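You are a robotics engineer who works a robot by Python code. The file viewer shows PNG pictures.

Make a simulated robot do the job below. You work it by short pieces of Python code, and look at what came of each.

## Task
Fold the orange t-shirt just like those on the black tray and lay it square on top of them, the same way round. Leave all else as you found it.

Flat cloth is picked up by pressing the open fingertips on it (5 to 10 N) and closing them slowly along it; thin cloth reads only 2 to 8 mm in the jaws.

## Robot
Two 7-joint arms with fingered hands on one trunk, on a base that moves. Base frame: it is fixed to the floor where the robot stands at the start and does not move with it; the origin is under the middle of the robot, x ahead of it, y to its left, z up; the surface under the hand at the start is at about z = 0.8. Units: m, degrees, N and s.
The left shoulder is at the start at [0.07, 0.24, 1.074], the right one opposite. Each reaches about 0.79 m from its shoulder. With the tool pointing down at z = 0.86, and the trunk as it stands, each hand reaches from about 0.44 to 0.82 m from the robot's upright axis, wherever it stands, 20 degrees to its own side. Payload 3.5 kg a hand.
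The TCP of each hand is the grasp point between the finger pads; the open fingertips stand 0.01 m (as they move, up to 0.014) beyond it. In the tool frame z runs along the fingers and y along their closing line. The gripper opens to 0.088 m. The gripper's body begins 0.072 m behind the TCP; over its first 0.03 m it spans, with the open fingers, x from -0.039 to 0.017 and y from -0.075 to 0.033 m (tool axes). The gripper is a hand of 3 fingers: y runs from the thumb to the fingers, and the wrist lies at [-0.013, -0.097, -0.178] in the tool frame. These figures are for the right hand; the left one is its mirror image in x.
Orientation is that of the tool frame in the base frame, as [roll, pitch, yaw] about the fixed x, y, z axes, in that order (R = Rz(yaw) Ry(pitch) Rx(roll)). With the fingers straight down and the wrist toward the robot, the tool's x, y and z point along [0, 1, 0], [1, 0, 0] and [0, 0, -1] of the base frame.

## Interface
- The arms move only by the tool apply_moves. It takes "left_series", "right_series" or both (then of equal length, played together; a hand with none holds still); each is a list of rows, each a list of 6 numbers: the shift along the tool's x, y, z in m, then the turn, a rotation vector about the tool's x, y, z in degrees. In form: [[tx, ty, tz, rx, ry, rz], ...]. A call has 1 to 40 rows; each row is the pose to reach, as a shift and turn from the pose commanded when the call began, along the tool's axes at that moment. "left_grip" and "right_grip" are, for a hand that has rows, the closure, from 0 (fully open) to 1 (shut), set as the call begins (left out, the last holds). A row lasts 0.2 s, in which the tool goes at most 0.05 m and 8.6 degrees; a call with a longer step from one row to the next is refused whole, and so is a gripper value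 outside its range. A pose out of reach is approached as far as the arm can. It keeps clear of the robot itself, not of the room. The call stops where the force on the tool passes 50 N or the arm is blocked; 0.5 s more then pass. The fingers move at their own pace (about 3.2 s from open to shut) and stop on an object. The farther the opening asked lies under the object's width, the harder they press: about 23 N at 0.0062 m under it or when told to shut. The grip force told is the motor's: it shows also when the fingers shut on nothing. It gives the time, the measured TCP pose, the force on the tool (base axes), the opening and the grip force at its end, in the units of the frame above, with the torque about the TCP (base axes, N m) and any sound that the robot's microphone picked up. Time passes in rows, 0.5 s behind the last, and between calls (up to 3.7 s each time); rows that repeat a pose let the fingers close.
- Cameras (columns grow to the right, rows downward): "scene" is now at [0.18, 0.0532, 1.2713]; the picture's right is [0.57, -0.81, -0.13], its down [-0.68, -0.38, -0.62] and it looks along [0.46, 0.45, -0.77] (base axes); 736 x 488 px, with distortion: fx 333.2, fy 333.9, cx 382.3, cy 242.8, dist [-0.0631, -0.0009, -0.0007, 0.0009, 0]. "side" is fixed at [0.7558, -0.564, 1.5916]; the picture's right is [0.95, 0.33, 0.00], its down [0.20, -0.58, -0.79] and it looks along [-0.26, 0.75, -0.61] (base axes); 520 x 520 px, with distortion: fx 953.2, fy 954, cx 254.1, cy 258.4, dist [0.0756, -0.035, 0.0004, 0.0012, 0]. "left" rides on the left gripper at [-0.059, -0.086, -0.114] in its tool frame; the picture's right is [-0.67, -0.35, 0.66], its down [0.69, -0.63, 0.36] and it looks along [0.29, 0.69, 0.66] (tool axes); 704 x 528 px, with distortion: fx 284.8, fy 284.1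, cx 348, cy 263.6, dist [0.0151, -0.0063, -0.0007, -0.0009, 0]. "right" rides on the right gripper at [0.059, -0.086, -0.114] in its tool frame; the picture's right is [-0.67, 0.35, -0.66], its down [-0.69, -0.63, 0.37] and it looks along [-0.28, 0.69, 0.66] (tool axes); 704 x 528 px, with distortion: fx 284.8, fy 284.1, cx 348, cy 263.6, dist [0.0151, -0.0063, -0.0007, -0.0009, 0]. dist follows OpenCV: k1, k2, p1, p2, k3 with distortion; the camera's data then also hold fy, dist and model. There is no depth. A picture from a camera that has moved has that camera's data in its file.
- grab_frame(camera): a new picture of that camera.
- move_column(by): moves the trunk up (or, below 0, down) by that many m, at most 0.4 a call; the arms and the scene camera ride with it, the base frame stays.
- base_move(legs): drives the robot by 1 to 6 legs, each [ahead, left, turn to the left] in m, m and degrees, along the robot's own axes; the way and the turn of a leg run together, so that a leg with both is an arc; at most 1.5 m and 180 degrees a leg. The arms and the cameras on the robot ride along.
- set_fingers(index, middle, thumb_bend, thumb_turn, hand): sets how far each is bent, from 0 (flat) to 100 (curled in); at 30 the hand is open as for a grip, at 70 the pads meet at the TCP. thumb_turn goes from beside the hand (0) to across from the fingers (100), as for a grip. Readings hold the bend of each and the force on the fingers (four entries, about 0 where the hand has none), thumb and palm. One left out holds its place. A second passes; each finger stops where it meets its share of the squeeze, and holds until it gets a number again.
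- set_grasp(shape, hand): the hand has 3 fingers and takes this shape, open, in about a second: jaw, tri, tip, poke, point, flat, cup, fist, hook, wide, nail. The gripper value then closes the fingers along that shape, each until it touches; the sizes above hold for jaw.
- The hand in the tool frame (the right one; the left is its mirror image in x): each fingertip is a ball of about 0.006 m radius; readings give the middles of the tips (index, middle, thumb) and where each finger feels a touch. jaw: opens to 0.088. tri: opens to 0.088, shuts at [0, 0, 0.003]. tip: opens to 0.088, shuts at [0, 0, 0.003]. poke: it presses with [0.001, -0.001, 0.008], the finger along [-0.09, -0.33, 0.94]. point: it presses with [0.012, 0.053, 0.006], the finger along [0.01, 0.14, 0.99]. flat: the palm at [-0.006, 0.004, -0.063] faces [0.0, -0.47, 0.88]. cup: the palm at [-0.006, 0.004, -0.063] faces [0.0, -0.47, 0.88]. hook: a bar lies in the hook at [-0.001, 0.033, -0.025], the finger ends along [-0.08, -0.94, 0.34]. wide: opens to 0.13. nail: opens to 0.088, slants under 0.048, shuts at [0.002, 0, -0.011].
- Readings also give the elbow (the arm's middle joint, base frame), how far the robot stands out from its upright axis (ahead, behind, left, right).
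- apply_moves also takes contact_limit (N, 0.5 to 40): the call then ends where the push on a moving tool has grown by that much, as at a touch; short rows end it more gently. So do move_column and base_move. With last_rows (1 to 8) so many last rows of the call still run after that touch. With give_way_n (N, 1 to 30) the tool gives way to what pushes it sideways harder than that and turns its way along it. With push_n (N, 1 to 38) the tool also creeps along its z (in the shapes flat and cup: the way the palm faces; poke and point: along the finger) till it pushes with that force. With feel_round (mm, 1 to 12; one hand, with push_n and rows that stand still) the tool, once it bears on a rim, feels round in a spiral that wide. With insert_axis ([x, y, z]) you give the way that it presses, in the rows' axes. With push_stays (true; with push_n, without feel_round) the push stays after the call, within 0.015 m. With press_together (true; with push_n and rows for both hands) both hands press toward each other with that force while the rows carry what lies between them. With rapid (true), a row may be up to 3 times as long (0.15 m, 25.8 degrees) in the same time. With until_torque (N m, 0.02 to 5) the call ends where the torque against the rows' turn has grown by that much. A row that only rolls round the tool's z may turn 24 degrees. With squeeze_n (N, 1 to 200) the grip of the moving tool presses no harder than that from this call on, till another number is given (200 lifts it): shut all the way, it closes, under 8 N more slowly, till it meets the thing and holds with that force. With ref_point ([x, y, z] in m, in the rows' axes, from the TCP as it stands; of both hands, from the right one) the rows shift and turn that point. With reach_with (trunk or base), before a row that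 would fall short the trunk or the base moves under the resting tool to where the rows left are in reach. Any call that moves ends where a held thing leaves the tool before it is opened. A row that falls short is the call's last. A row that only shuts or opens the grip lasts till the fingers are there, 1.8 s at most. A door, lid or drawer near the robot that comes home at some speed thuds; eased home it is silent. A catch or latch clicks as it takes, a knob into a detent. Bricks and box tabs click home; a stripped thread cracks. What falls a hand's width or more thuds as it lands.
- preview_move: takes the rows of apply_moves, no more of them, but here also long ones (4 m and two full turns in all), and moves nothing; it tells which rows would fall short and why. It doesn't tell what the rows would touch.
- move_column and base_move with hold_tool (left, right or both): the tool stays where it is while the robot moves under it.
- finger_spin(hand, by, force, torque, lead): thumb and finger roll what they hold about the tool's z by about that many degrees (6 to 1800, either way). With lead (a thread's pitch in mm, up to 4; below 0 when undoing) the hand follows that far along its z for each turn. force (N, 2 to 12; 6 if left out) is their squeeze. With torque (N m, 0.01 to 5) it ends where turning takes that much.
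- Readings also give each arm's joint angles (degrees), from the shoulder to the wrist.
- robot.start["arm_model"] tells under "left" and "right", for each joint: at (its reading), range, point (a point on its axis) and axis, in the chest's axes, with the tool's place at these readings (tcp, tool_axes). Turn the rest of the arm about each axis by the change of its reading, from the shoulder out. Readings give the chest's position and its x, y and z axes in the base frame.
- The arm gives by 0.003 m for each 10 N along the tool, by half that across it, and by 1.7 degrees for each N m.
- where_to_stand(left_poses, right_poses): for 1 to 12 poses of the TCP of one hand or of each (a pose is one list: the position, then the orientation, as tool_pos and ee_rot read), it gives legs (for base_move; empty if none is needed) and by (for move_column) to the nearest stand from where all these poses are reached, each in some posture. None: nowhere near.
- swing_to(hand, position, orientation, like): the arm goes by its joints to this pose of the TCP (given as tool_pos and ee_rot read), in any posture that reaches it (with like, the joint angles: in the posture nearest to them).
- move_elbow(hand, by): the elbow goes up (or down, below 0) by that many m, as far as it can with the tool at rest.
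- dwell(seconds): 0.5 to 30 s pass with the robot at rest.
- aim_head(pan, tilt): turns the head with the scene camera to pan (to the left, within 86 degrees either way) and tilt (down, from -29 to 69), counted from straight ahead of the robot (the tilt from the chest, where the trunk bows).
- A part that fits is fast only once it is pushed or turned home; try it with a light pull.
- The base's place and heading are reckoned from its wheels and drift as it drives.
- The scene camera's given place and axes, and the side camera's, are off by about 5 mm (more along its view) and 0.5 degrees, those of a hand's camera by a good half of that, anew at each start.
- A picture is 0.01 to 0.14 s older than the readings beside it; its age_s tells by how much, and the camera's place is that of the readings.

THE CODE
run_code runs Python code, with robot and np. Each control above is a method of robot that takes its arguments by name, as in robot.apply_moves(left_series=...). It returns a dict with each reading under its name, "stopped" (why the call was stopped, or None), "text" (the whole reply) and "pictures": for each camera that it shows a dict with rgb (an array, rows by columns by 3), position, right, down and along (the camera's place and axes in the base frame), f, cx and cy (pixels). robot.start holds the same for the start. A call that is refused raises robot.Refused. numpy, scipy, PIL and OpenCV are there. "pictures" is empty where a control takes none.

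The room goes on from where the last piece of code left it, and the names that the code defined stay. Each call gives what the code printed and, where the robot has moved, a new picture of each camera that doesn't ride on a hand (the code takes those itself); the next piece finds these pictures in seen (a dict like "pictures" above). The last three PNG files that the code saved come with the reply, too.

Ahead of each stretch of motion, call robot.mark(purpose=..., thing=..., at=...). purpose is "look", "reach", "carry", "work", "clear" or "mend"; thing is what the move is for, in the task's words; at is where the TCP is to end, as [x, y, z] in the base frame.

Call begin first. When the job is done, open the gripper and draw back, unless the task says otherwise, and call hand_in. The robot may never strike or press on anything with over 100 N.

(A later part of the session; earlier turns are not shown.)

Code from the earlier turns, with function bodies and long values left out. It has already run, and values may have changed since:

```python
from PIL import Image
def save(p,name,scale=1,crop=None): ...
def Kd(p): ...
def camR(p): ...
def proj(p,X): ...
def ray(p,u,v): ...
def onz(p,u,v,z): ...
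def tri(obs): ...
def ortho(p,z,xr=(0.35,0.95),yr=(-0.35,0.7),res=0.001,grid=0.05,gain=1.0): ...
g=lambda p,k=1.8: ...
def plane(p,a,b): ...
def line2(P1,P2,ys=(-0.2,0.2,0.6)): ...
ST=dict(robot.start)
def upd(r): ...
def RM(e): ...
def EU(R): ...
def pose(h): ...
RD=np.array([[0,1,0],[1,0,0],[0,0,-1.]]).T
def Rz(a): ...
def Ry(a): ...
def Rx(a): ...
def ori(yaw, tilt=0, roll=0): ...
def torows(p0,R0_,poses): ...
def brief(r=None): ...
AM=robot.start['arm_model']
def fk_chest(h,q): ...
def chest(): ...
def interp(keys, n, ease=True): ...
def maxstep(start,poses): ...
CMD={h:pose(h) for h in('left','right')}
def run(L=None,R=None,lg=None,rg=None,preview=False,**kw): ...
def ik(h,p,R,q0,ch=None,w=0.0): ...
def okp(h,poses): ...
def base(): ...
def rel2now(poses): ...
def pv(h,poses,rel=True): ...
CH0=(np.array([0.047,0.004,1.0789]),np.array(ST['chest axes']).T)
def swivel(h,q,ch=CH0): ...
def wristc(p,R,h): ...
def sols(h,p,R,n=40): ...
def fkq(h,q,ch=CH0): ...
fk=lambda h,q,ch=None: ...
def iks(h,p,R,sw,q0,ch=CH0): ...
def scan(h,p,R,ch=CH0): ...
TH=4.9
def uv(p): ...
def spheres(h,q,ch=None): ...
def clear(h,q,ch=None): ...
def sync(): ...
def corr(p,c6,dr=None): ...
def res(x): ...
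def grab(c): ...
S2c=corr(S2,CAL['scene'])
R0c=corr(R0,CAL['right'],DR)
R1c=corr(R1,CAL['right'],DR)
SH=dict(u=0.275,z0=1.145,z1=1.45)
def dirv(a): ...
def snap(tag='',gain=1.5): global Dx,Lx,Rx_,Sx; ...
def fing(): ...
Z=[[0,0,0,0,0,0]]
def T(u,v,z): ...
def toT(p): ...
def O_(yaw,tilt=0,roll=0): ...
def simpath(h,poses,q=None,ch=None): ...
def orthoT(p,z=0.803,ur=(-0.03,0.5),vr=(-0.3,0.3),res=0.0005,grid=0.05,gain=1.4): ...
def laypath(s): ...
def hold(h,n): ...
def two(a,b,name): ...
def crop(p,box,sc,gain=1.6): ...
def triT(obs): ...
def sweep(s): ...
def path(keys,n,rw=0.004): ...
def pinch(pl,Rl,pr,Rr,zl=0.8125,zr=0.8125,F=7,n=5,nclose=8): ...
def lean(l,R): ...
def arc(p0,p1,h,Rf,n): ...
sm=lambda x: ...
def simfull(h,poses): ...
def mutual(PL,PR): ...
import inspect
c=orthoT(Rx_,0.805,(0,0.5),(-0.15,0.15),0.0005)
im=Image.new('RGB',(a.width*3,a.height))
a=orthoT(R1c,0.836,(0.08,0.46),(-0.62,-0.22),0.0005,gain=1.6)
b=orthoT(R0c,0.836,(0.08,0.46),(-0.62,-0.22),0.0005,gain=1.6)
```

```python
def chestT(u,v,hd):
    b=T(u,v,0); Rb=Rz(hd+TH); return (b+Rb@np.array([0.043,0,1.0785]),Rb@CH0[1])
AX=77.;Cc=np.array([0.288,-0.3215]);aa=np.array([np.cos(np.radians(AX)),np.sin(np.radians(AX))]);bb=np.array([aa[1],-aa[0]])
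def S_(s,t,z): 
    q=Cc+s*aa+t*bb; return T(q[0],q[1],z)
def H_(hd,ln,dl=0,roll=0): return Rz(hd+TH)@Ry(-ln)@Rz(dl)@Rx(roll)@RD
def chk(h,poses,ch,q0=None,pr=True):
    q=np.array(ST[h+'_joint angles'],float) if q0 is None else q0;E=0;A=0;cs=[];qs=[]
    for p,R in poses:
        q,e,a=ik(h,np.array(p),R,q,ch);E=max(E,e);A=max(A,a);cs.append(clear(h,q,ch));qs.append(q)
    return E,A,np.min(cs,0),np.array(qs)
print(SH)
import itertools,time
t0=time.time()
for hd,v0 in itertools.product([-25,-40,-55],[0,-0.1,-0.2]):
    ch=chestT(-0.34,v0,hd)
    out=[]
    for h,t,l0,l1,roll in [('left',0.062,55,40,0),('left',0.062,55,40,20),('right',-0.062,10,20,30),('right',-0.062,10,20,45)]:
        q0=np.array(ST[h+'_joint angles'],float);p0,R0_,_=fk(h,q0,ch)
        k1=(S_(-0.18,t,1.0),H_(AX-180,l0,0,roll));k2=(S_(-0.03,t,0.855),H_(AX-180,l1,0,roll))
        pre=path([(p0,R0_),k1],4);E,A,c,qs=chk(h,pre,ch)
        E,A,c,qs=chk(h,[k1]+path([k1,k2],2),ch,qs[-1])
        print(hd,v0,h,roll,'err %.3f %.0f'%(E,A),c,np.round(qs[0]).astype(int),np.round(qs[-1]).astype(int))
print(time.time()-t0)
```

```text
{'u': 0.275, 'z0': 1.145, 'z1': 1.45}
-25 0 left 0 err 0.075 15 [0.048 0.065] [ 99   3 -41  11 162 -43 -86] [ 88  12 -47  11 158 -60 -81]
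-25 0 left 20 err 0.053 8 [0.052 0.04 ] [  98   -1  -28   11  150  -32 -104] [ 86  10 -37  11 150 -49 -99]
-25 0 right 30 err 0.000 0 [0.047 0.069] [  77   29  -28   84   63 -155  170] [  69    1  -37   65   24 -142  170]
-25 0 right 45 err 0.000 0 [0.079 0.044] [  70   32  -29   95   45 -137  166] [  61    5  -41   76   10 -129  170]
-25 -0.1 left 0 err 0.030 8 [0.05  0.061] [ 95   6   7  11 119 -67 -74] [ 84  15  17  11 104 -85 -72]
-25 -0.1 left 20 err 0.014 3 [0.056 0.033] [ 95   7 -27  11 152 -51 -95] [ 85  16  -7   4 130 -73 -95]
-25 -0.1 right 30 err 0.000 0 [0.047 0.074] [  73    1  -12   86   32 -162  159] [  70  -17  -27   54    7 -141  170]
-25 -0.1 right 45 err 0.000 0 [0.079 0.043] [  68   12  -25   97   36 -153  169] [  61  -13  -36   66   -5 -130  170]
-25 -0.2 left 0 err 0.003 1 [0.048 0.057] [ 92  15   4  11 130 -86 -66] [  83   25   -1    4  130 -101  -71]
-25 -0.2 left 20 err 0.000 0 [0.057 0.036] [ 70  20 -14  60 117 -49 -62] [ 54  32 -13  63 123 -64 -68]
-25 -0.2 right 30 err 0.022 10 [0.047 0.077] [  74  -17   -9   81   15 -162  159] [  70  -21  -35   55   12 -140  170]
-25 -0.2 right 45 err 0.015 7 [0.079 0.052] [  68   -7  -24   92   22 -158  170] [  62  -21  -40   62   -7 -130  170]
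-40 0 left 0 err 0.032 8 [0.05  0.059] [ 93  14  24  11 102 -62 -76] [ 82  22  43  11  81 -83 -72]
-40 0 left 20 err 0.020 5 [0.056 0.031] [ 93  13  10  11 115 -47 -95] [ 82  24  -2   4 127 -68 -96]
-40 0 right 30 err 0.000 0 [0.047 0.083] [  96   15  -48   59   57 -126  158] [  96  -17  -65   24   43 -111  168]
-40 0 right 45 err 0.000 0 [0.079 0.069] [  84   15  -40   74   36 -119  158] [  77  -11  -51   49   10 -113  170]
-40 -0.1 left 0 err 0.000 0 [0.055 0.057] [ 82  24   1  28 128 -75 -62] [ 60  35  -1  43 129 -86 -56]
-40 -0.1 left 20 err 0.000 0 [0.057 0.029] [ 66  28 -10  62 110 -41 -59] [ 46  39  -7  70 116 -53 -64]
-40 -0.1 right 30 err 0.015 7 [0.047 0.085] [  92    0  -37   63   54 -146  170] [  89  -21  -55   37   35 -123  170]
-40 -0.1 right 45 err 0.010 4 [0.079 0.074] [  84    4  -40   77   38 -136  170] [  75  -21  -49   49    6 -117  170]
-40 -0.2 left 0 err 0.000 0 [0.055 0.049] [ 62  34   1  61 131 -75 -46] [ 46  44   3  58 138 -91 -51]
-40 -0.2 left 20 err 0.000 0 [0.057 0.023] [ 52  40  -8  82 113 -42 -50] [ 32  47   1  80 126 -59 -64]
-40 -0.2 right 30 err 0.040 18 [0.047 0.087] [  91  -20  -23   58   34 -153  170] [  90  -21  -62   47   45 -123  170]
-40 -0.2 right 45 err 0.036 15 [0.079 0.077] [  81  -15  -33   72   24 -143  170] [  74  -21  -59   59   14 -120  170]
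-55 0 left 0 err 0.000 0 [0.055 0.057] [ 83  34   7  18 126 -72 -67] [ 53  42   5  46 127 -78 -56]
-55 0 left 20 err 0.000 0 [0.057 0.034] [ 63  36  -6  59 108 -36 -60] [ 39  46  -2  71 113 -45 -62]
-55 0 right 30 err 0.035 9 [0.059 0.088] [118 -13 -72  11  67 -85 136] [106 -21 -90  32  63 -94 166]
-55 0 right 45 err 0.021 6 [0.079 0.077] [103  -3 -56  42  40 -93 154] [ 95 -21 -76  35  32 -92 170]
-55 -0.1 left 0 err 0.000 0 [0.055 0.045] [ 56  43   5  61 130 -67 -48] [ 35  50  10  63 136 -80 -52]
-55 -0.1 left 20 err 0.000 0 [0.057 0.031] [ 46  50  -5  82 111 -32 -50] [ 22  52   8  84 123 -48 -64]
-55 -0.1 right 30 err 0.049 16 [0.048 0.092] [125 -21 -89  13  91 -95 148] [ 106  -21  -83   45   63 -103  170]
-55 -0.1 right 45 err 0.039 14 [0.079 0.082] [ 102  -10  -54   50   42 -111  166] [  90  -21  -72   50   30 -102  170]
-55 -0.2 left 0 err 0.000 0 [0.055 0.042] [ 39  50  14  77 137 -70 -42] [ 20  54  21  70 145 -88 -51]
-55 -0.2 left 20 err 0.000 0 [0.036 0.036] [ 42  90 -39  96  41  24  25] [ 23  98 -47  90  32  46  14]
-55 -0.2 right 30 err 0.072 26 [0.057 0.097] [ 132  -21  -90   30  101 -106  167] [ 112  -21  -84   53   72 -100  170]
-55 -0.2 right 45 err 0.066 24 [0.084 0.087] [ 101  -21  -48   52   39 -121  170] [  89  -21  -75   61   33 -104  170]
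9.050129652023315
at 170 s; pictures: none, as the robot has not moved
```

```python
rgs=np.array(AM['left']['range'])
def marg(qs): return np.round(np.min(np.minimum(qs-rgs[:,0],rgs[:,1]-qs)),0)
for hd,v0 in [(-35,-0.1),(-35,-0.18),(-45,-0.05),(-45,-0.12),(-55,-0.05)]:
    ch=chestT(-0.34,v0,hd)
    for h,t,l0,l1,dl,roll in [('left',0.062,55,35,0,0),('left',0.062,55,35,20,0),('right',-0.062,15,20,30,35),('right',-0.062,15,20,45,25),('right',-0.062,15,20,60,15),('right',-0.062,15,35,45,35)]:
        q0=np.array(ST[h+'_joint angles'],float);p0,R0_,_=fk(h,q0,ch)
        k1=(S_(-0.18,t,1.0),H_(AX-180,l0,dl,roll));k2=(S_(-0.03,t,0.855),H_(AX-180,l1,dl,roll))
        pre=path([(p0,R0_),k1],4);E,A,c,qs=chk(h,pre,ch)
        E,A,c,qs=chk(h,[k1]+path([k1,k2],2),ch,qs[-1])
        print(hd,v0,h,l1,dl,roll,'err %.3f %.0f'%(E,A),c,marg(qs),np.round(qs[0]).astype(int),np.round(qs[-1]).astype(int))
for h,s,v in (('left',-1,0.052),('right',1,-0.058)):
    for yw,ro in ((0,20),(12,13)):
        Rh=lambda l: lean(l,O_(s*yw,0,s*ro))
        P=[(T(0.085,v,0.86),Rh(10)),(T(0.085,v,0.815),Rh(10)),(T(0.065,v,0.88),Rh(10)),(T(0.06,v,0.95),Rh(10)),(T(0.08,v,0.99),Rh(10)),(T(0.16,v,0.975),Rh(0)),(T(0.27,v,0.92),Rh(-5)),(T(0.32,v,0.835),Rh(-15))]
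        print(h,yw,ro,pv(h,P,rel=False));simfull(h,P)
```

```text
-35 -0.1 left 35 0 0 err 0.007 2 [0.048 0.069] 9.0 [ 92  17  16  11 115 -77 -70] [ 71  26   9  31 112 -92 -56]
-35 -0.1 left 35 20 0 err 0.000 0 [0.058 0.062] 36.0 [ 79  19  -4  38 115 -56 -42] [ 60  32  -9  54 113 -67 -34]
-35 -0.1 right 20 30 35 err 0.000 0 [0.099 0.083] 10.0 [  91   29  -54   91   65 -120  148] [  89    3  -72   70   52 -117  162]
-35 -0.1 right 20 45 25 err 0.000 0 [0.098 0.084] 28.0 [ 101   35  -66   86   78 -106  129] [  97    6  -78   69   65 -107  144]
-35 -0.1 right 20 60 15 err 0.000 0 [0.081 0.082] 29.0 [ 106   34  -69   80   84 -100  107] [ 101    6  -81   64   71 -100  122]
-35 -0.1 right 35 45 35 err 0.000 0 [0.11  0.089] 28.0 [ 96  38 -61  92  70 -98 131] [  94    5  -80   72   54 -111  144]
-35 -0.18 left 35 0 0 err 0.000 0 [0.055 0.069] 32.0 [ 72  27  -3  47 131 -76 -52] [ 58  39  -6  50 132 -89 -51]
-35 -0.18 left 35 20 0 err 0.000 0 [0.058 0.048] 44.0 [ 65  29  -7  63 116 -56 -29] [ 50  41  -7  66 120 -70 -32]
-35 -0.18 right 20 30 35 err 0.000 0 [0.099 0.083] 5.0 [  93   19  -54   91   71 -134  161] [  93  -10  -73   60   55 -121  167]
-35 -0.18 right 20 45 25 err 0.000 0 [0.098 0.084] 17.0 [ 106   27  -68   87   83 -115  142] [ 102   -6  -81   60   70 -109  149]
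-35 -0.18 right 20 60 15 err 0.000 0 [0.081 0.082] 17.0 [ 110   27  -71   82   88 -108  120] [ 106   -6  -83   55   76 -102  126]
-35 -0.18 right 35 45 35 err 0.000 0 [0.11  0.089] 16.0 [  99   30  -63   94   73 -110  144] [  99   -7  -82   62   60 -114  149]
-45 -0.05 left 35 0 0 err 0.011 3 [0.048 0.067] 2.0 [ 89  25  11  11 121 -76 -70] [ 80  35  -1   4 127 -92 -70]
-45 -0.05 left 35 20 0 err 0.000 0 [0.058 0.054] 43.0 [ 73  26  -2  45 112 -52 -38] [ 53  40  -6  60 111 -62 -31]
-45 -0.05 right 20 30 35 err 0.000 0 [0.099 0.083] 18.0 [ 99  21 -60  74  60 -98 133] [ 94  -5 -75  57  47 -98 150]
-45 -0.05 right 20 45 25 err 0.000 0 [0.098 0.084] 19.0 [104  22 -65  67  71 -91 111] [ 99  -4 -77  54  57 -91 127]
-45 -0.05 right 20 60 15 err 0.000 0 [0.081 0.082] 18.0 [108  20 -67  59  79 -88  88] [103  -5 -78  46  65 -85 104]
-45 -0.05 right 35 45 35 err 0.000 0 [0.11  0.089] 20.0 [ 99  26 -61  74  66 -83 113] [ 96  -3 -79  58  46 -93 130]
-45 -0.12 left 35 0 0 err 0.000 0 [0.055 0.062] 33.0 [ 68  33  -1  50 129 -71 -52] [ 50  45  -2  57 131 -83 -50]
-45 -0.12 left 35 20 0 err 0.000 0 [0.058 0.044] 47.0 [ 61  35  -3  65 113 -52 -27] [ 42  46  -2  71 117 -64 -29]
-45 -0.12 right 20 30 35 err 0.000 0 [0.099 0.083] 9.0 [ 100   15  -61   77   63 -109  144] [ 102  -14  -83   51   57 -100  157]
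-45 -0.12 right 20 45 25 err 0.000 0 [0.098 0.084] 10.0 [ 107   17  -66   72   74 -100  122] [103 -13 -79  48  61 -94 133]
-45 -0.12 right 20 60 15 err 0.000 0 [0.081 0.082] 8.0 [110  16 -68  64  81 -95 100] [107 -15 -80  41  69 -88 109]
-45 -0.12 right 35 45 35 err 0.000 0 [0.11  0.089] 10.0 [101  21 -62  79  67 -93 125] [100 -13 -81  52  50 -97 135]
-55 -0.05 left 35 0 0 err 0.000 0 [0.055 0.062] 35.0 [ 66  39   3  48 128 -68 -53] [ 44  49   3  58 129 -77 -50]
-55 -0.05 left 35 20 0 err 0.000 0 [0.058 0.047] 49.0 [ 59  40   0  63 111 -48 -28] [ 37  50   2  71 115 -59 -28]
-55 -0.05 right 20 30 35 err 0.002 1 [0.099 0.083] 2.0 [106   5 -62  55  57 -85 123] [108 -21 -90  35  58 -77 143]
-55 -0.05 right 20 45 25 err 0.004 1 [0.098 0.085] 2.0 [111   4 -64  45  69 -79  98] [111 -21 -90  30  68 -70 116]
-55 -0.05 right 20 60 15 err 0.010 2 [0.081 0.085] 2.0 [116  -2 -64  29  79 -76  69] [112 -21 -90  27  76 -67  92]
-55 -0.05 right 35 45 35 err 0.001 0 [0.11 0.09] 2.0 [106  10 -62  55  65 -73 102] [107 -21 -90  35  53 -73 122]
left 0 20 left hand would fall short: row 3, 4, 5, 6 (row 3: joint 4 at its end (1 is at the shoulder); short by 0.007 m and 0.0 degrees; another posture of the arm reaches the last pose; with reach_with the robot looks for a place from which the rows are in reach)
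left shelf 0.041 table 0.032 err 0.0214 [  68.    2.    7.   64.   48. -109.   60.]
left 12 13 left hand would fall short: row 4, 5, 6, 7 (row 4: the arm would meet the robot's body; short by 0.046 m and 0.0 degrees; another posture of the arm reaches the last pose; with reach_with the robot looks for a place from which the rows are in reach)
left shelf 0.026 table 0.041 err 0.02 [  72.    2.    9.   58.   50. -110.   46.]
right 0 20 right hand would fall short: row 3, 4, 5, 6 (row 3: joint 4 at its end (1 is at the shoulder); short by 0.019 m and 0.0 degrees; another posture of the arm reaches the last pose; with reach_with the robot looks for a place from which the rows are in reach)
right shelf 0.041 table 0.031 err 0.0224 [  68.    2.    7.   64.   48. -110.   60.]
right 12 13 right hand would fall short: row 4, 5, 6 (row 4: the arm would meet the robot's body; short by 0.065 m and 0.0 degrees; another posture of the arm reaches the last pose; with reach_with the robot looks for a place from which the rows are in reach)
right shelf 0.026 table 0.041 err 0.0211 [  72.    2.    9.   58.   50. -110.   45.]
at 170 s; pictures: scene, side
```

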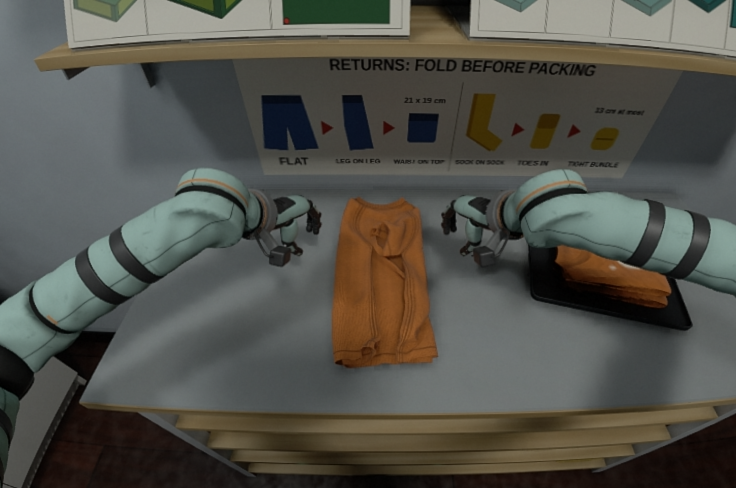

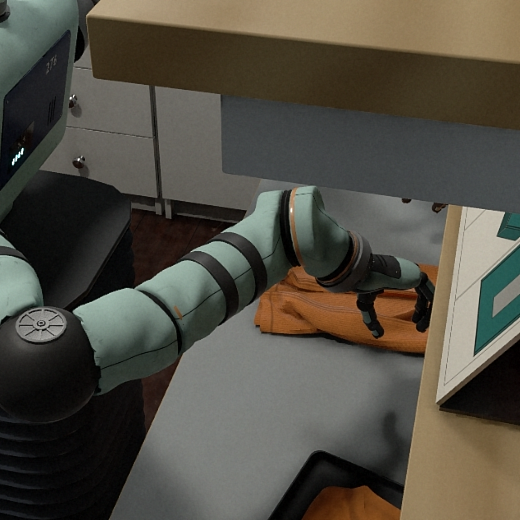

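```python
sync()
RL=lambda l: lean(l,O_(0,0,-20)); RR=lambda l: lean(l,O_(0,0,20))
Rs=O_(25,10)
PR1=path([CMD['right'],(T(0.335,-0.06,0.865),Rs),(T(0.348,-0.03,0.836),Rs),(T(0.349,-0.018,0.821),Rs),(T(0.348,0.0,0.819),Rs),(T(0.345,0.032,0.819),Rs),(T(0.34,0.042,0.835),Rs),(T(0.30,0.02,0.875),Rs)],17)
PR2=path([PR1[-1],(T(0.2,-0.06,0.885),lean(8,O_(10,0,12))),(T(0.087,-0.06,0.858),RR(10))],10)
PR=PR1+PR2
PL1=path([CMD['left'],(T(0.15,0.12,0.88),lean(10,O_(-10,0,-12)))],17)
PL2=path([PL1[-1],(T(0.08,0.056,0.858),RL(10))],10)
PL=PL1+PL2
print(maxstep(CMD['left'],PL),maxstep(CMD['right'],PR))
simfull('left',PL);simfull('right',PR);mutual(PL,PR)
print([round(float(toT(p)[1]),3) for p,R in PR1]);print([round(float(p[2]),3) for p,R in PR1])
run(PL,PR,preview=True);
```

```text
(np.float64(0.012774326252292164), np.float64(1.6793466857034478)) (np.float64(0.029878432793911374), np.float64(4.1816302276326365))
left shelf 0.108 table 0.043 err 0.0 [  34.   27.  -34.  142.   49. -119.  103.]
right shelf 0.068 table 0.046 err 0.0 [  61.   52.  -60.  142.   52. -104.  131.]
mutual 0.02
[-0.117, -0.111, -0.103, -0.093, -0.082, -0.069, -0.054, -0.038, -0.023, -0.003, 0.021, 0.038, 0.042, 0.04, 0.035, 0.027, 0.02]
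[0.884, 0.884, 0.882, 0.879, 0.875, 0.869, 0.861, 0.845, 0.825, 0.819, 0.819, 0.824, 0.841, 0.854, 0.863, 0.87, 0.875]
every row is in reach
left fingertips at the last pose, as now bent (base frame): [[0.49, 0.392, 0.86], [0.49, 0.406, 0.856], [0.444, 0.394, 0.852]]
right fingertips at the last pose, as now bent (base frame): [[0.505, 0.289, 0.86], [0.508, 0.276, 0.856], [0.461, 0.28, 0.851]]
at 170 s; pictures: scene, side
```

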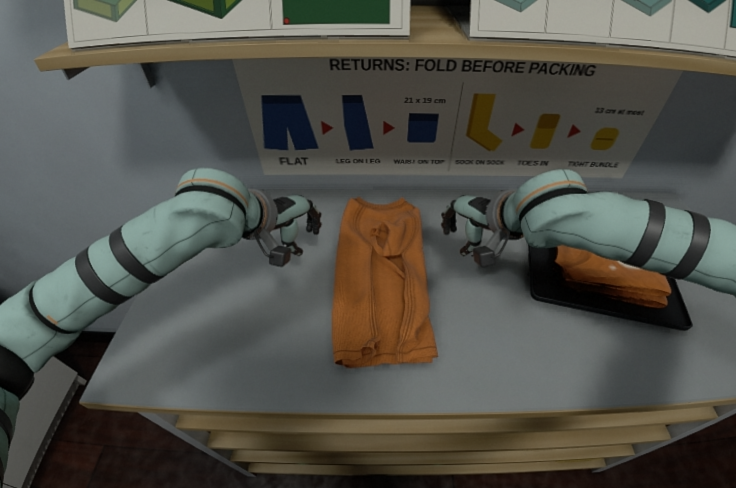

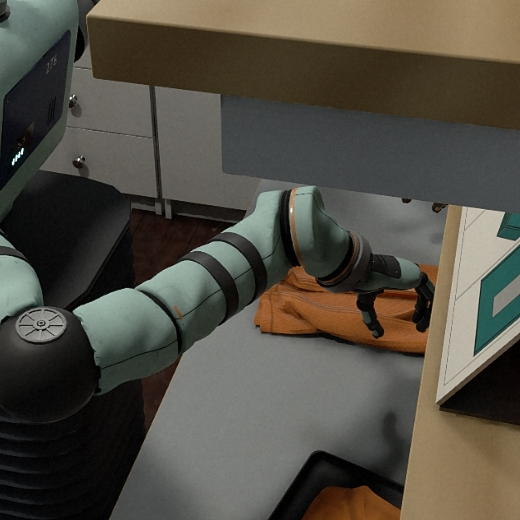

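```python
PR1=path([CMD['right'],(T(0.335,-0.06,0.865),Rs),(T(0.348,-0.03,0.836),Rs),(T(0.349,-0.018,0.821),Rs),(T(0.348,0.0,0.819),Rs),(T(0.345,0.032,0.819),Rs),(T(0.343,0.041,0.828),Rs),(T(0.338,0.04,0.85),Rs)],18)
print([round(float(toT(p)[1]),3) for p,R in PR1]);print([round(float(p[2]),3) for p,R in PR1])
robot.mark(purpose='work',thing='orange t-shirt (smooth the folded-in sleeve)',at=list(map(float,PR1[-1][0])))
run(None,PR1,rg=0.9)
PR2=path([CMD['right'],(T(0.30,-0.015,0.872),lean(10,O_(10,0,12))),(T(0.257,-0.06,0.872),RR(10))],8)
PL2=path([CMD['left'],(T(0.25,0.056,0.872),RL(10))],8)
if mutual(PL2,PR2)>0.005:
    robot.mark(purpose='reach',thing='hem of the orange t-shirt',at=list(map(float,T(0.085,-0.06,0.872))))
    run(PL2,PR2,lg=0.6,rg=0.6)
    r=upd(robot.base_move(legs=[[-0.17,0,0]]));brief(r);sync()
snap()
a=orthoT(Sx,0.805,(0,0.5),(-0.15,0.15),0.0005); b=orthoT(Lx,0.805,(0,0.5),(-0.15,0.15),0.0005); c=orthoT(Rx_,0.805,(0,0.5),(-0.15,0.15),0.0005)
im=Image.new('RGB',(a.width*3,a.height)); im.paste(a,(0,0)); im.paste(b,(a.width,0)); im.paste(c,(2*a.width,0)); im.save('o.png')
```

```text
[-0.118, -0.113, -0.107, -0.1, -0.091, -0.081, -0.07, -0.058, -0.045, -0.033, -0.021, -0.005, 0.012, 0.027, 0.039, 0.041, 0.041, 0.04]
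[0.884, 0.884, 0.883, 0.881, 0.878, 0.874, 0.87, 0.864, 0.853, 0.839, 0.823, 0.819, 0.819, 0.819, 0.824, 0.834, 0.843, 0.85]
t 174.1 stopped None base [0.05, 0.3038, 4.8] chest [0.0932, 0.3082, 1.0784]
  left [0.6316, 0.4842, 0.884] [170.0, 0.3, 69.7] F [-2.0, 0.2, -2.2] gap 0.0352 gf 0.0 elb [0.329, 0.748, 0.974] q [61.7, 52.4, -39.0, 109.1, 68.8, -78.9, 58.3]
  right [0.7259, 0.4027, 0.8492] [169.9, 0.0, 119.9] F [2.1, -2.5, -0.1] gap 0.0062 gf 0.0 elb [0.468, 0.083, 1.028] q [89.2, 26.7, -69.1, 68.7, 62.7, -59.1, 62.4]
mutual 0.022
t 176.2 stopped None base [0.05, 0.3038, 4.8] chest [0.0929, 0.3075, 1.0786]
  left [0.6365, 0.4101, 0.8715] [169.5, 19.7, 91.4] F [-2.5, -0.8, 0.6] gap 0.0357 gf 0.1 elb [0.345, 0.692, 0.925] q [59.2, 38.2, -38.8, 108.7, 54.1, -87.6, 93.7]
  right [0.6533, 0.2956, 0.8715] [169.2, -19.6, 98.7] F [1.7, -3.1, -1.0] gap 0.0317 gf 0.0 elb [0.431, -0.057, 1.009] q [74.4, 50.6, -60.4, 108.0, 55.0, -73.0, 105.3]
t 178.1 stopped None base [-0.1239, 0.2895, 4.8] chest [-0.08, 0.292, 1.0787]
  left [0.4639, 0.394, 0.8721] [169.3, 19.7, 91.1] F [-2.2, -1.1, -0.5] gap 0.0357 gf 0.1 elb [0.174, 0.677, 0.925] q [59.1, 38.2, -38.8, 108.7, 53.9, -87.5, 93.7]
  right [0.4807, 0.2796, 0.8728] [169.1, -20.0, 98.7] F [3.8, -3.6, 2.4] gap 0.0317 gf 0.1 elb [0.259, -0.073, 1.009] q [74.2, 50.7, -60.2, 107.9, 55.1, -72.6, 105.2]
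at 178 s; pictures: scene, side, hands.png, o.png
```

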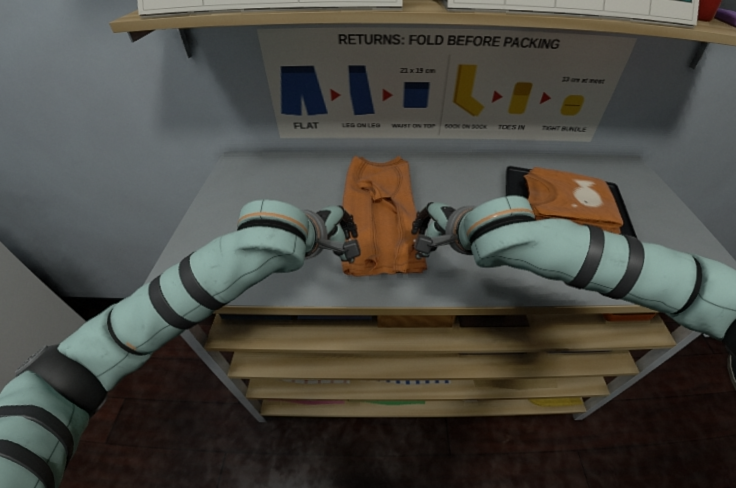

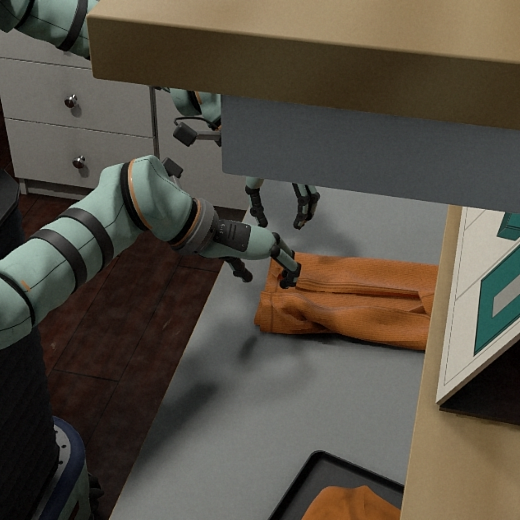

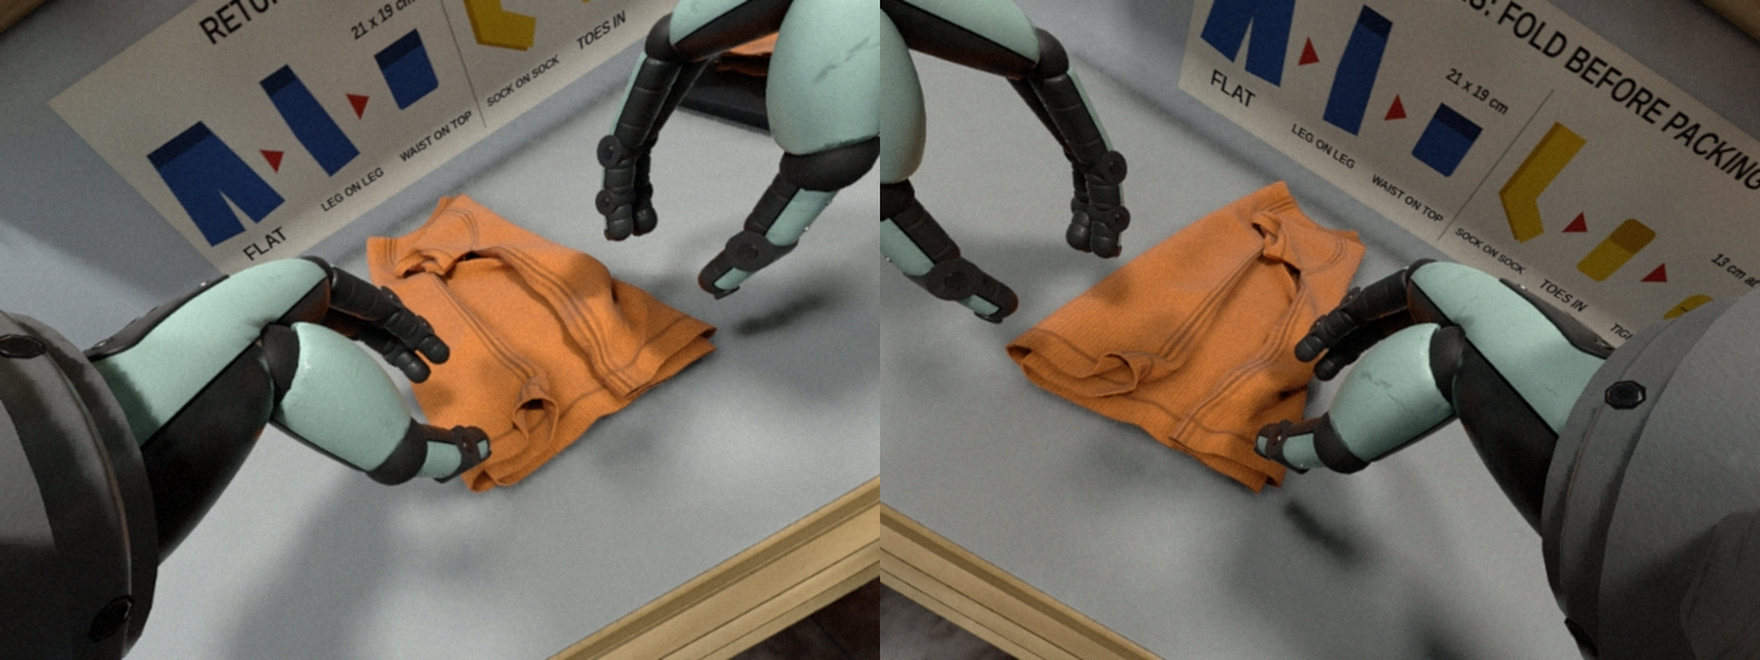

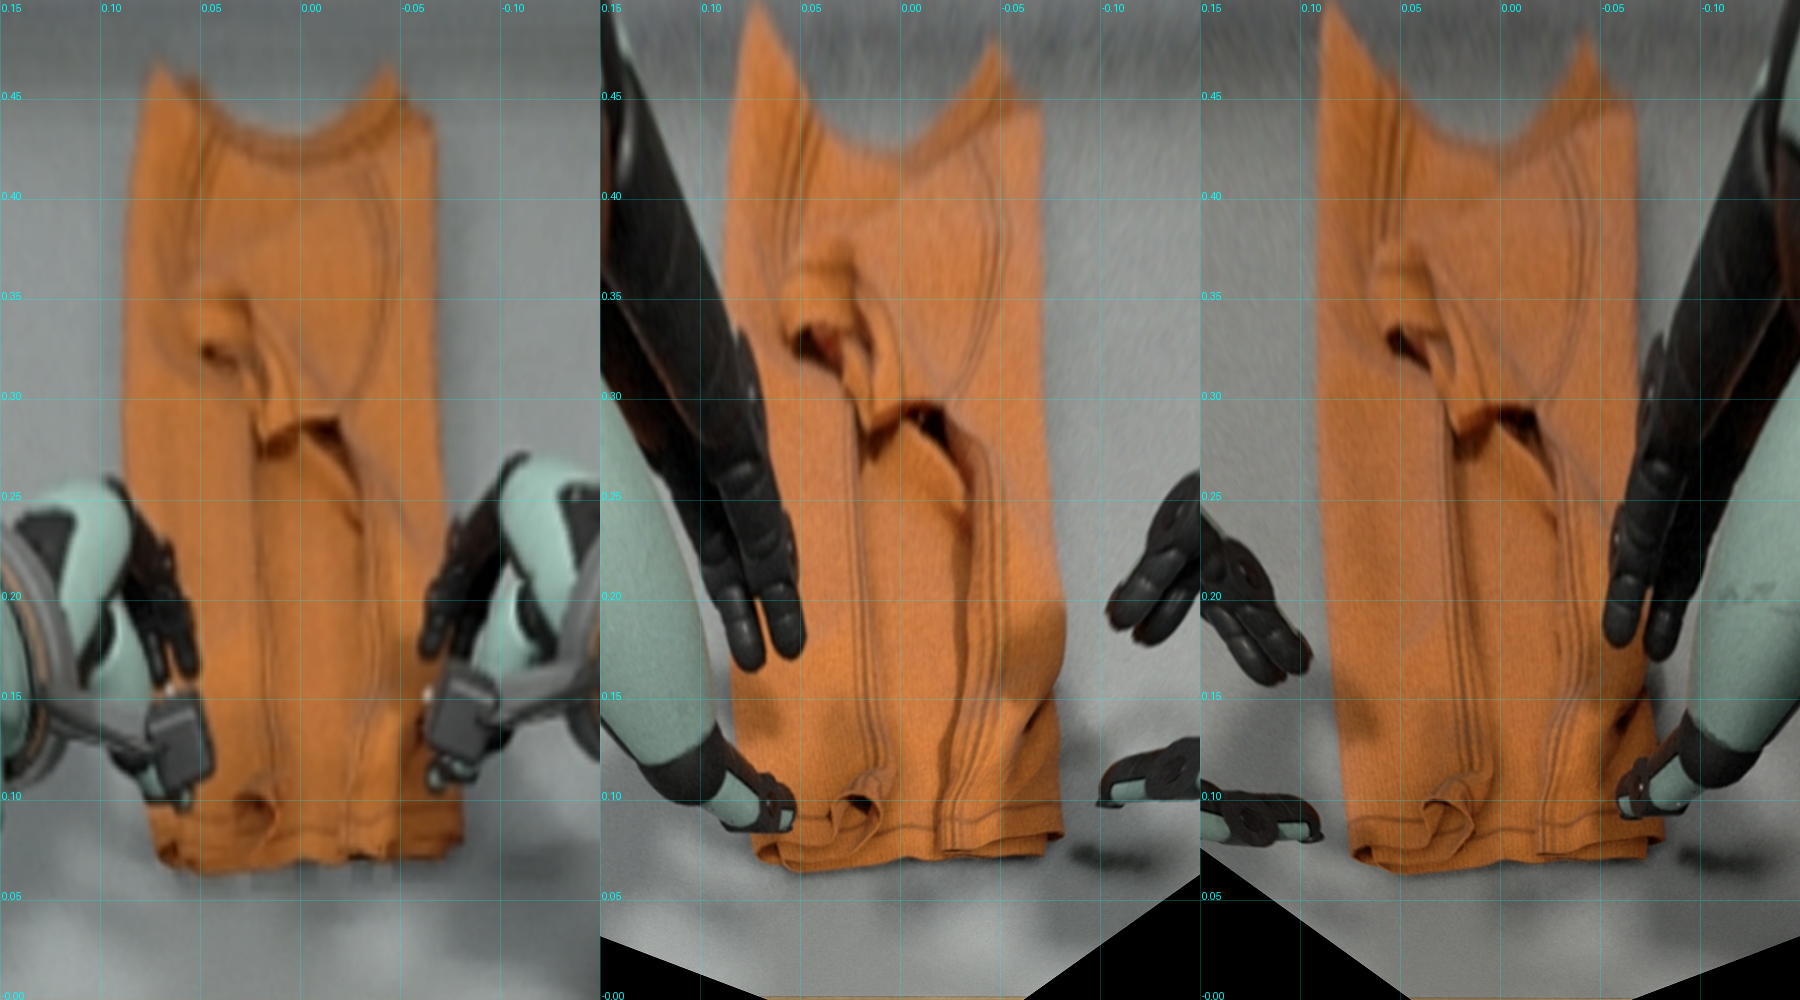

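```python
def tipsT(h):
    p,R=pose(h); return np.array([R.T@(np.array(t)-p) for t in ST[h+'_fingertips']])
print(np.round(tipsT('left'),4),np.round(tipsT('right'),4))
def tcp_for(h,R,idx,target): return np.array(target)-R@tipsT(h)[idx]
def pinch2(pl,pr,fl,fr,l0,l1,F=7,n=5,nclose=9):
    sync()
    run(path([CMD['left'],(pl,fl(l0))],n),path([CMD['right'],(pr,fr(l0))],n))
    r=upd(robot.apply_moves(left_series=Z*5,right_series=Z*5,push_n=F));brief(r);fing();sync()
    rows={}
    for h,f in(('left',fl),('right',fr)):
        p,R=CMD[h];rows[h+'_series']=torows(p,R,[(p,lean((l1-l0)*min(1,(i+1)/6),R)) for i in range(nclose)])
    r=upd(robot.apply_moves(left_grip=1,right_grip=1,push_n=F,**rows));brief(r);fing();sync()
pl=tcp_for('left',RL(14),2,T(0.053,0.053,0.806)); pr=tcp_for('right',RR(14),2,T(0.060,-0.053,0.806))
print(toT(pl),toT(pr))
mutual([(pl,RL(14))],[(pr,RR(14))])
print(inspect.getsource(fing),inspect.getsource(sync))
```

```text
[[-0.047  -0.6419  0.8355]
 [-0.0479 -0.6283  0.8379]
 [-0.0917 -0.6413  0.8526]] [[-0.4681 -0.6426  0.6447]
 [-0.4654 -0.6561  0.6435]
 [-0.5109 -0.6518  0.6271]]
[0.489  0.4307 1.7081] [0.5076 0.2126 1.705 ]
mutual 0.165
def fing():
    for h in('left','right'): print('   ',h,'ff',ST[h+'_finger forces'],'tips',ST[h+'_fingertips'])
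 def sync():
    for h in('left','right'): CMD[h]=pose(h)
at 178 s; pictures: none, as the robot has not moved
```

```python
def tipsT(h): return np.array(ST[h+'_fingertips'],float)
print(tipsT('left'),tipsT('right'))
pl=tcp_for('left',RL(14),2,T(0.053,0.053,0.806)); pr=tcp_for('right',RR(14),2,T(0.060,-0.053,0.806))
print(toT(pl),toT(pr))
m=mutual([(pl,RL(14))],[(pr,RR(14))])
if m>0.005 and 0.81<pl[2]<0.82 and 0.81<pr[2]<0.82:
    robot.mark(purpose='reach',thing='hem of the orange t-shirt',at=list(map(float,pr)))
    pinch2(pl,pr,RL,RR,14,24)
    snap()
```

```text
[[-0.0047  0.0238  0.0028]
 [ 0.0091  0.0232  0.0033]
 [ 0.     -0.0238  0.0022]] [[ 0.005   0.0229  0.0036]
 [-0.0088  0.0238  0.0033]
 [-0.0004 -0.024   0.0036]]
[0.0756 0.0538 0.8138] [ 0.0824 -0.0539  0.8152]
mutual 0.015
t 179.5 stopped None base [-0.1236, 0.2895, 4.8] chest [-0.0805, 0.292, 1.079]
  left [0.4634, 0.3937, 0.8154] [165.5, 19.3, 89.9] F [-2.8, 0.5, 7.1] gap 0.0359 gf 0.1 elb [0.149, 0.675, 0.893] q [52.1, 36.3, -42.0, 106.5, 39.3, -76.3, 90.6]
  right [0.4796, 0.2865, 0.8164] [165.1, -19.4, 100.1] F [-0.4, -4.3, 5.1] gap 0.032 gf 0.1 elb [0.247, -0.065, 0.966] q [66.7, 46.2, -61.8, 105.3, 39.4, -67.8, 106.3]
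t 180.9 stopped None base [-0.1236, 0.2895, 4.8] chest [-0.0805, 0.2916, 1.0788]
  left [0.4635, 0.3937, 0.816] [165.6, 19.3, 89.9] F [-0.2, -0.3, 7.2] gap 0.0347 gf 0.1 elb [0.149, 0.675, 0.893] q [52.2, 36.4, -41.9, 106.6, 39.5, -76.4, 90.6]
  right [0.4803, 0.2865, 0.8162] [165.3, -19.3, 100.2] F [-0.7, -5.1, 8.1] gap 0.034 gf 0.0 elb [0.247, -0.065, 0.966] q [66.9, 46.1, -61.8, 105.1, 39.7, -67.7, 106.1]
    left ff [0.1, 0.1, 0.0, 0.1, 6.3, 0.1] tips [[-0.0047, 0.0238, 0.0028], [0.0091, 0.0232, 0.0033], [0.0, -0.0227, 0.003]]
    right ff [0.0, 0.0, 0.0, 0.0, 8.2, 0.0] tips [[0.005, 0.0229, 0.0036], [-0.0088, 0.0238, 0.0033], [-0.0003, -0.0238, 0.003]]
t 183.2 stopped None base [-0.1236, 0.2895, 4.8] chest [-0.0798, 0.292, 1.0787]
  left [0.4644, 0.3933, 0.8146] [154.3, 18.1, 86.4] F [0.4, 0.0, 5.6] gap 0.0 gf 23.0 elb [0.129, 0.676, 0.873] q [47.2, 35.5, -42.9, 109.0, 21.8, -69.1, 91.4]
  right [0.481, 0.2873, 0.8138] [155.0, -18.1, 103.3] F [-0.6, -3.1, 4.4] gap 0.0 gf 22.9 elb [0.233, -0.068, 0.94] q [61.3, 44.7, -60.9, 107.4, 22.7, -66.6, 109.6]
    left ff [0.1, 0.1, 0.0, 0.0, 0.1, 0.0] tips [[-0.0047, 0.0004, 0.0029], [0.009, 0.0015, 0.0034], [0.0004, -0.0075, 0.0034]]
    right ff [0.0, 0.0, 0.0, 0.1, 0.0, 0.0] tips [[0.0057, -0.0036, 0.0019], [-0.008, 0.0058, 0.0041], [-0.0022, -0.0035, 0.0017]]
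at 183 s; pictures: scene, side, hands.png
```

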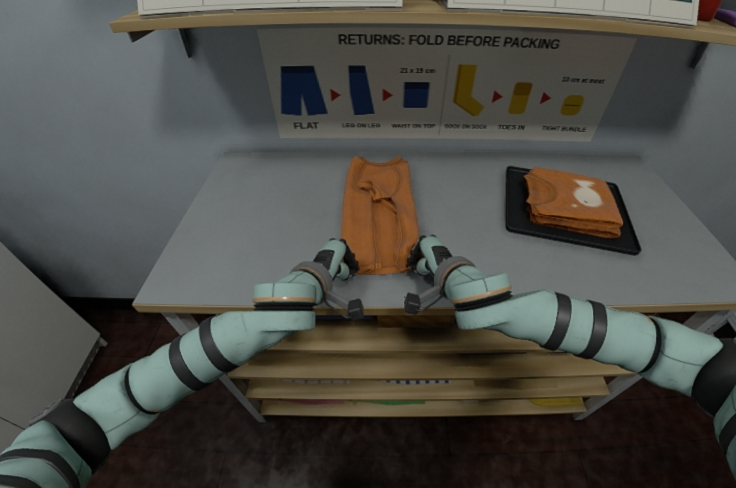

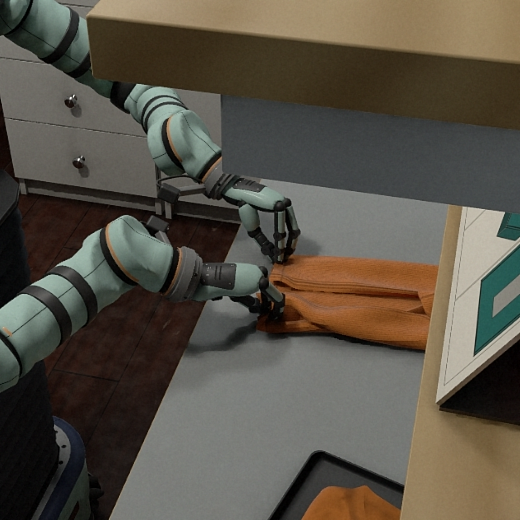

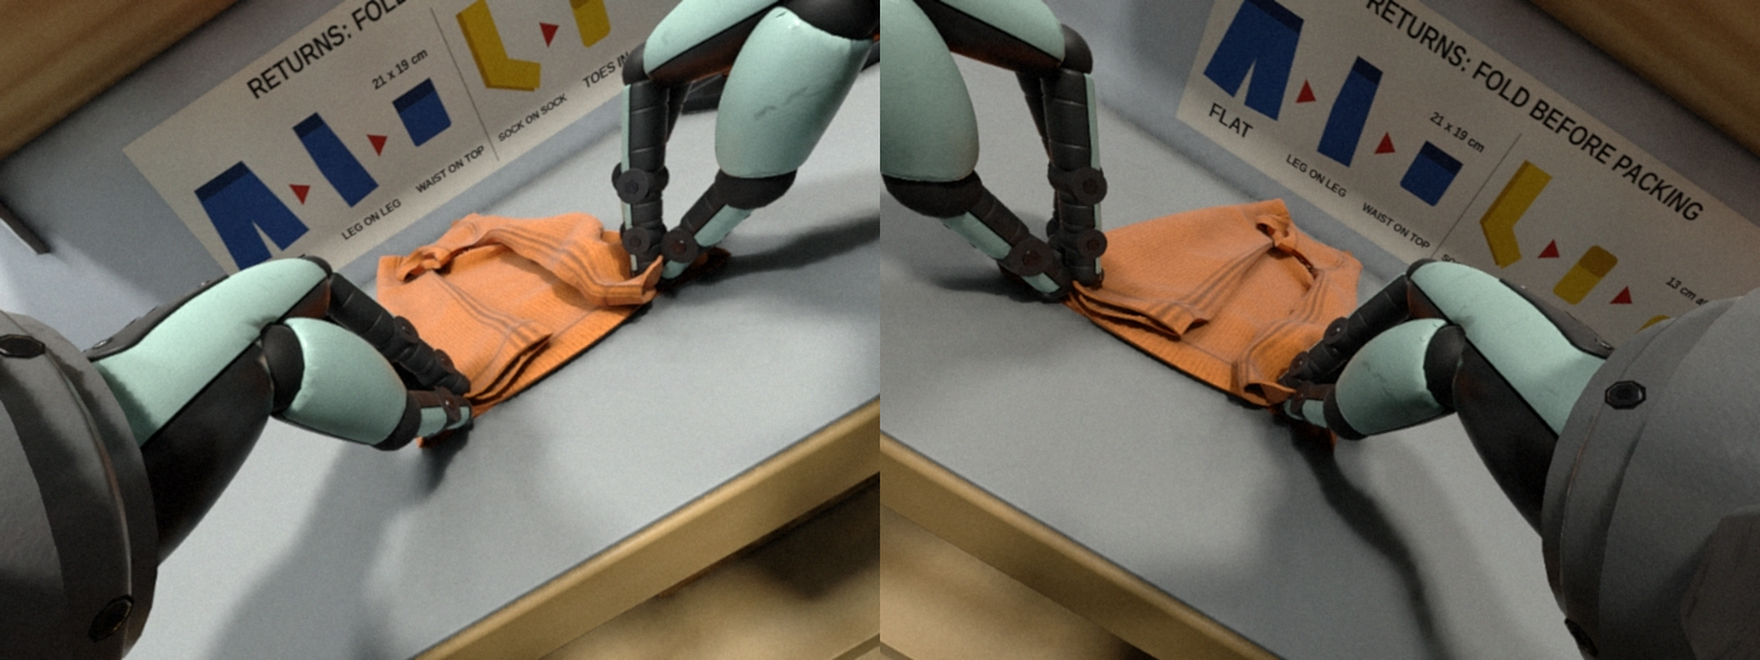

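```python
sync()
print(toT(CMD['left'][0]),toT(CMD['right'][0]))
PL=path([CMD['left'],(T(0.06,0.054,0.83),RL(22)),(T(-0.052,0.055,0.842),RL(12))],9)
PR=path([CMD['right'],(T(0.066,-0.054,0.83),RR(22)),(T(-0.046,-0.055,0.842),RR(12))],9)
a,b=pv('left',PL,False),pv('right',PR,False);print(a,b);mutual(PL,PR)
def o3(ur=(-0.1,0.45),vr=(-0.15,0.15),z=0.805,res=0.0005):
    ims=[orthoT(p,z,ur,vr,res) for p in (Sx,Lx,Rx_)]
    im=Image.new('RGB',(ims[0].width*3,ims[0].height))
    for i,a in enumerate(ims): im.paste(a,(i*a.width,0))
    im.save('o.png')
if 'every row' in a and 'every row' in b:
    robot.mark(purpose='work',thing='orange t-shirt (draw it out from under the shelf)',at=list(map(float,PR[-1][0])))
    run(PL,PR);snap();o3()
```

```text
[0.0768 0.0539 0.8146] [ 0.0843 -0.0531  0.8138]
every row is in reach every row is in reach
mutual 0.015
t 185.8 stopped None base [-0.1236, 0.2895, 4.8] chest [-0.0792, 0.2921, 1.0786]
  left [0.3365, 0.3829, 0.8404] [167.6, 19.6, 90.9] F [-1.3, 0.2, -1.1] gap 0.0 gf 10.4 elb [0.098, 0.678, 0.851] q [40.1, 34.5, -39.1, 134.5, 43.7, -104.6, 103.9]
  right [0.3517, 0.2746, 0.8392] [167.0, -19.6, 99.2] F [2.9, -3.5, -0.2] gap 0.0 gf 23.1 elb [0.215, -0.093, 0.936] q [56.6, 48.7, -57.0, 134.0, 44.2, -96.0, 121.4]
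at 186 s; pictures: scene, side, hands.png, o.png
```

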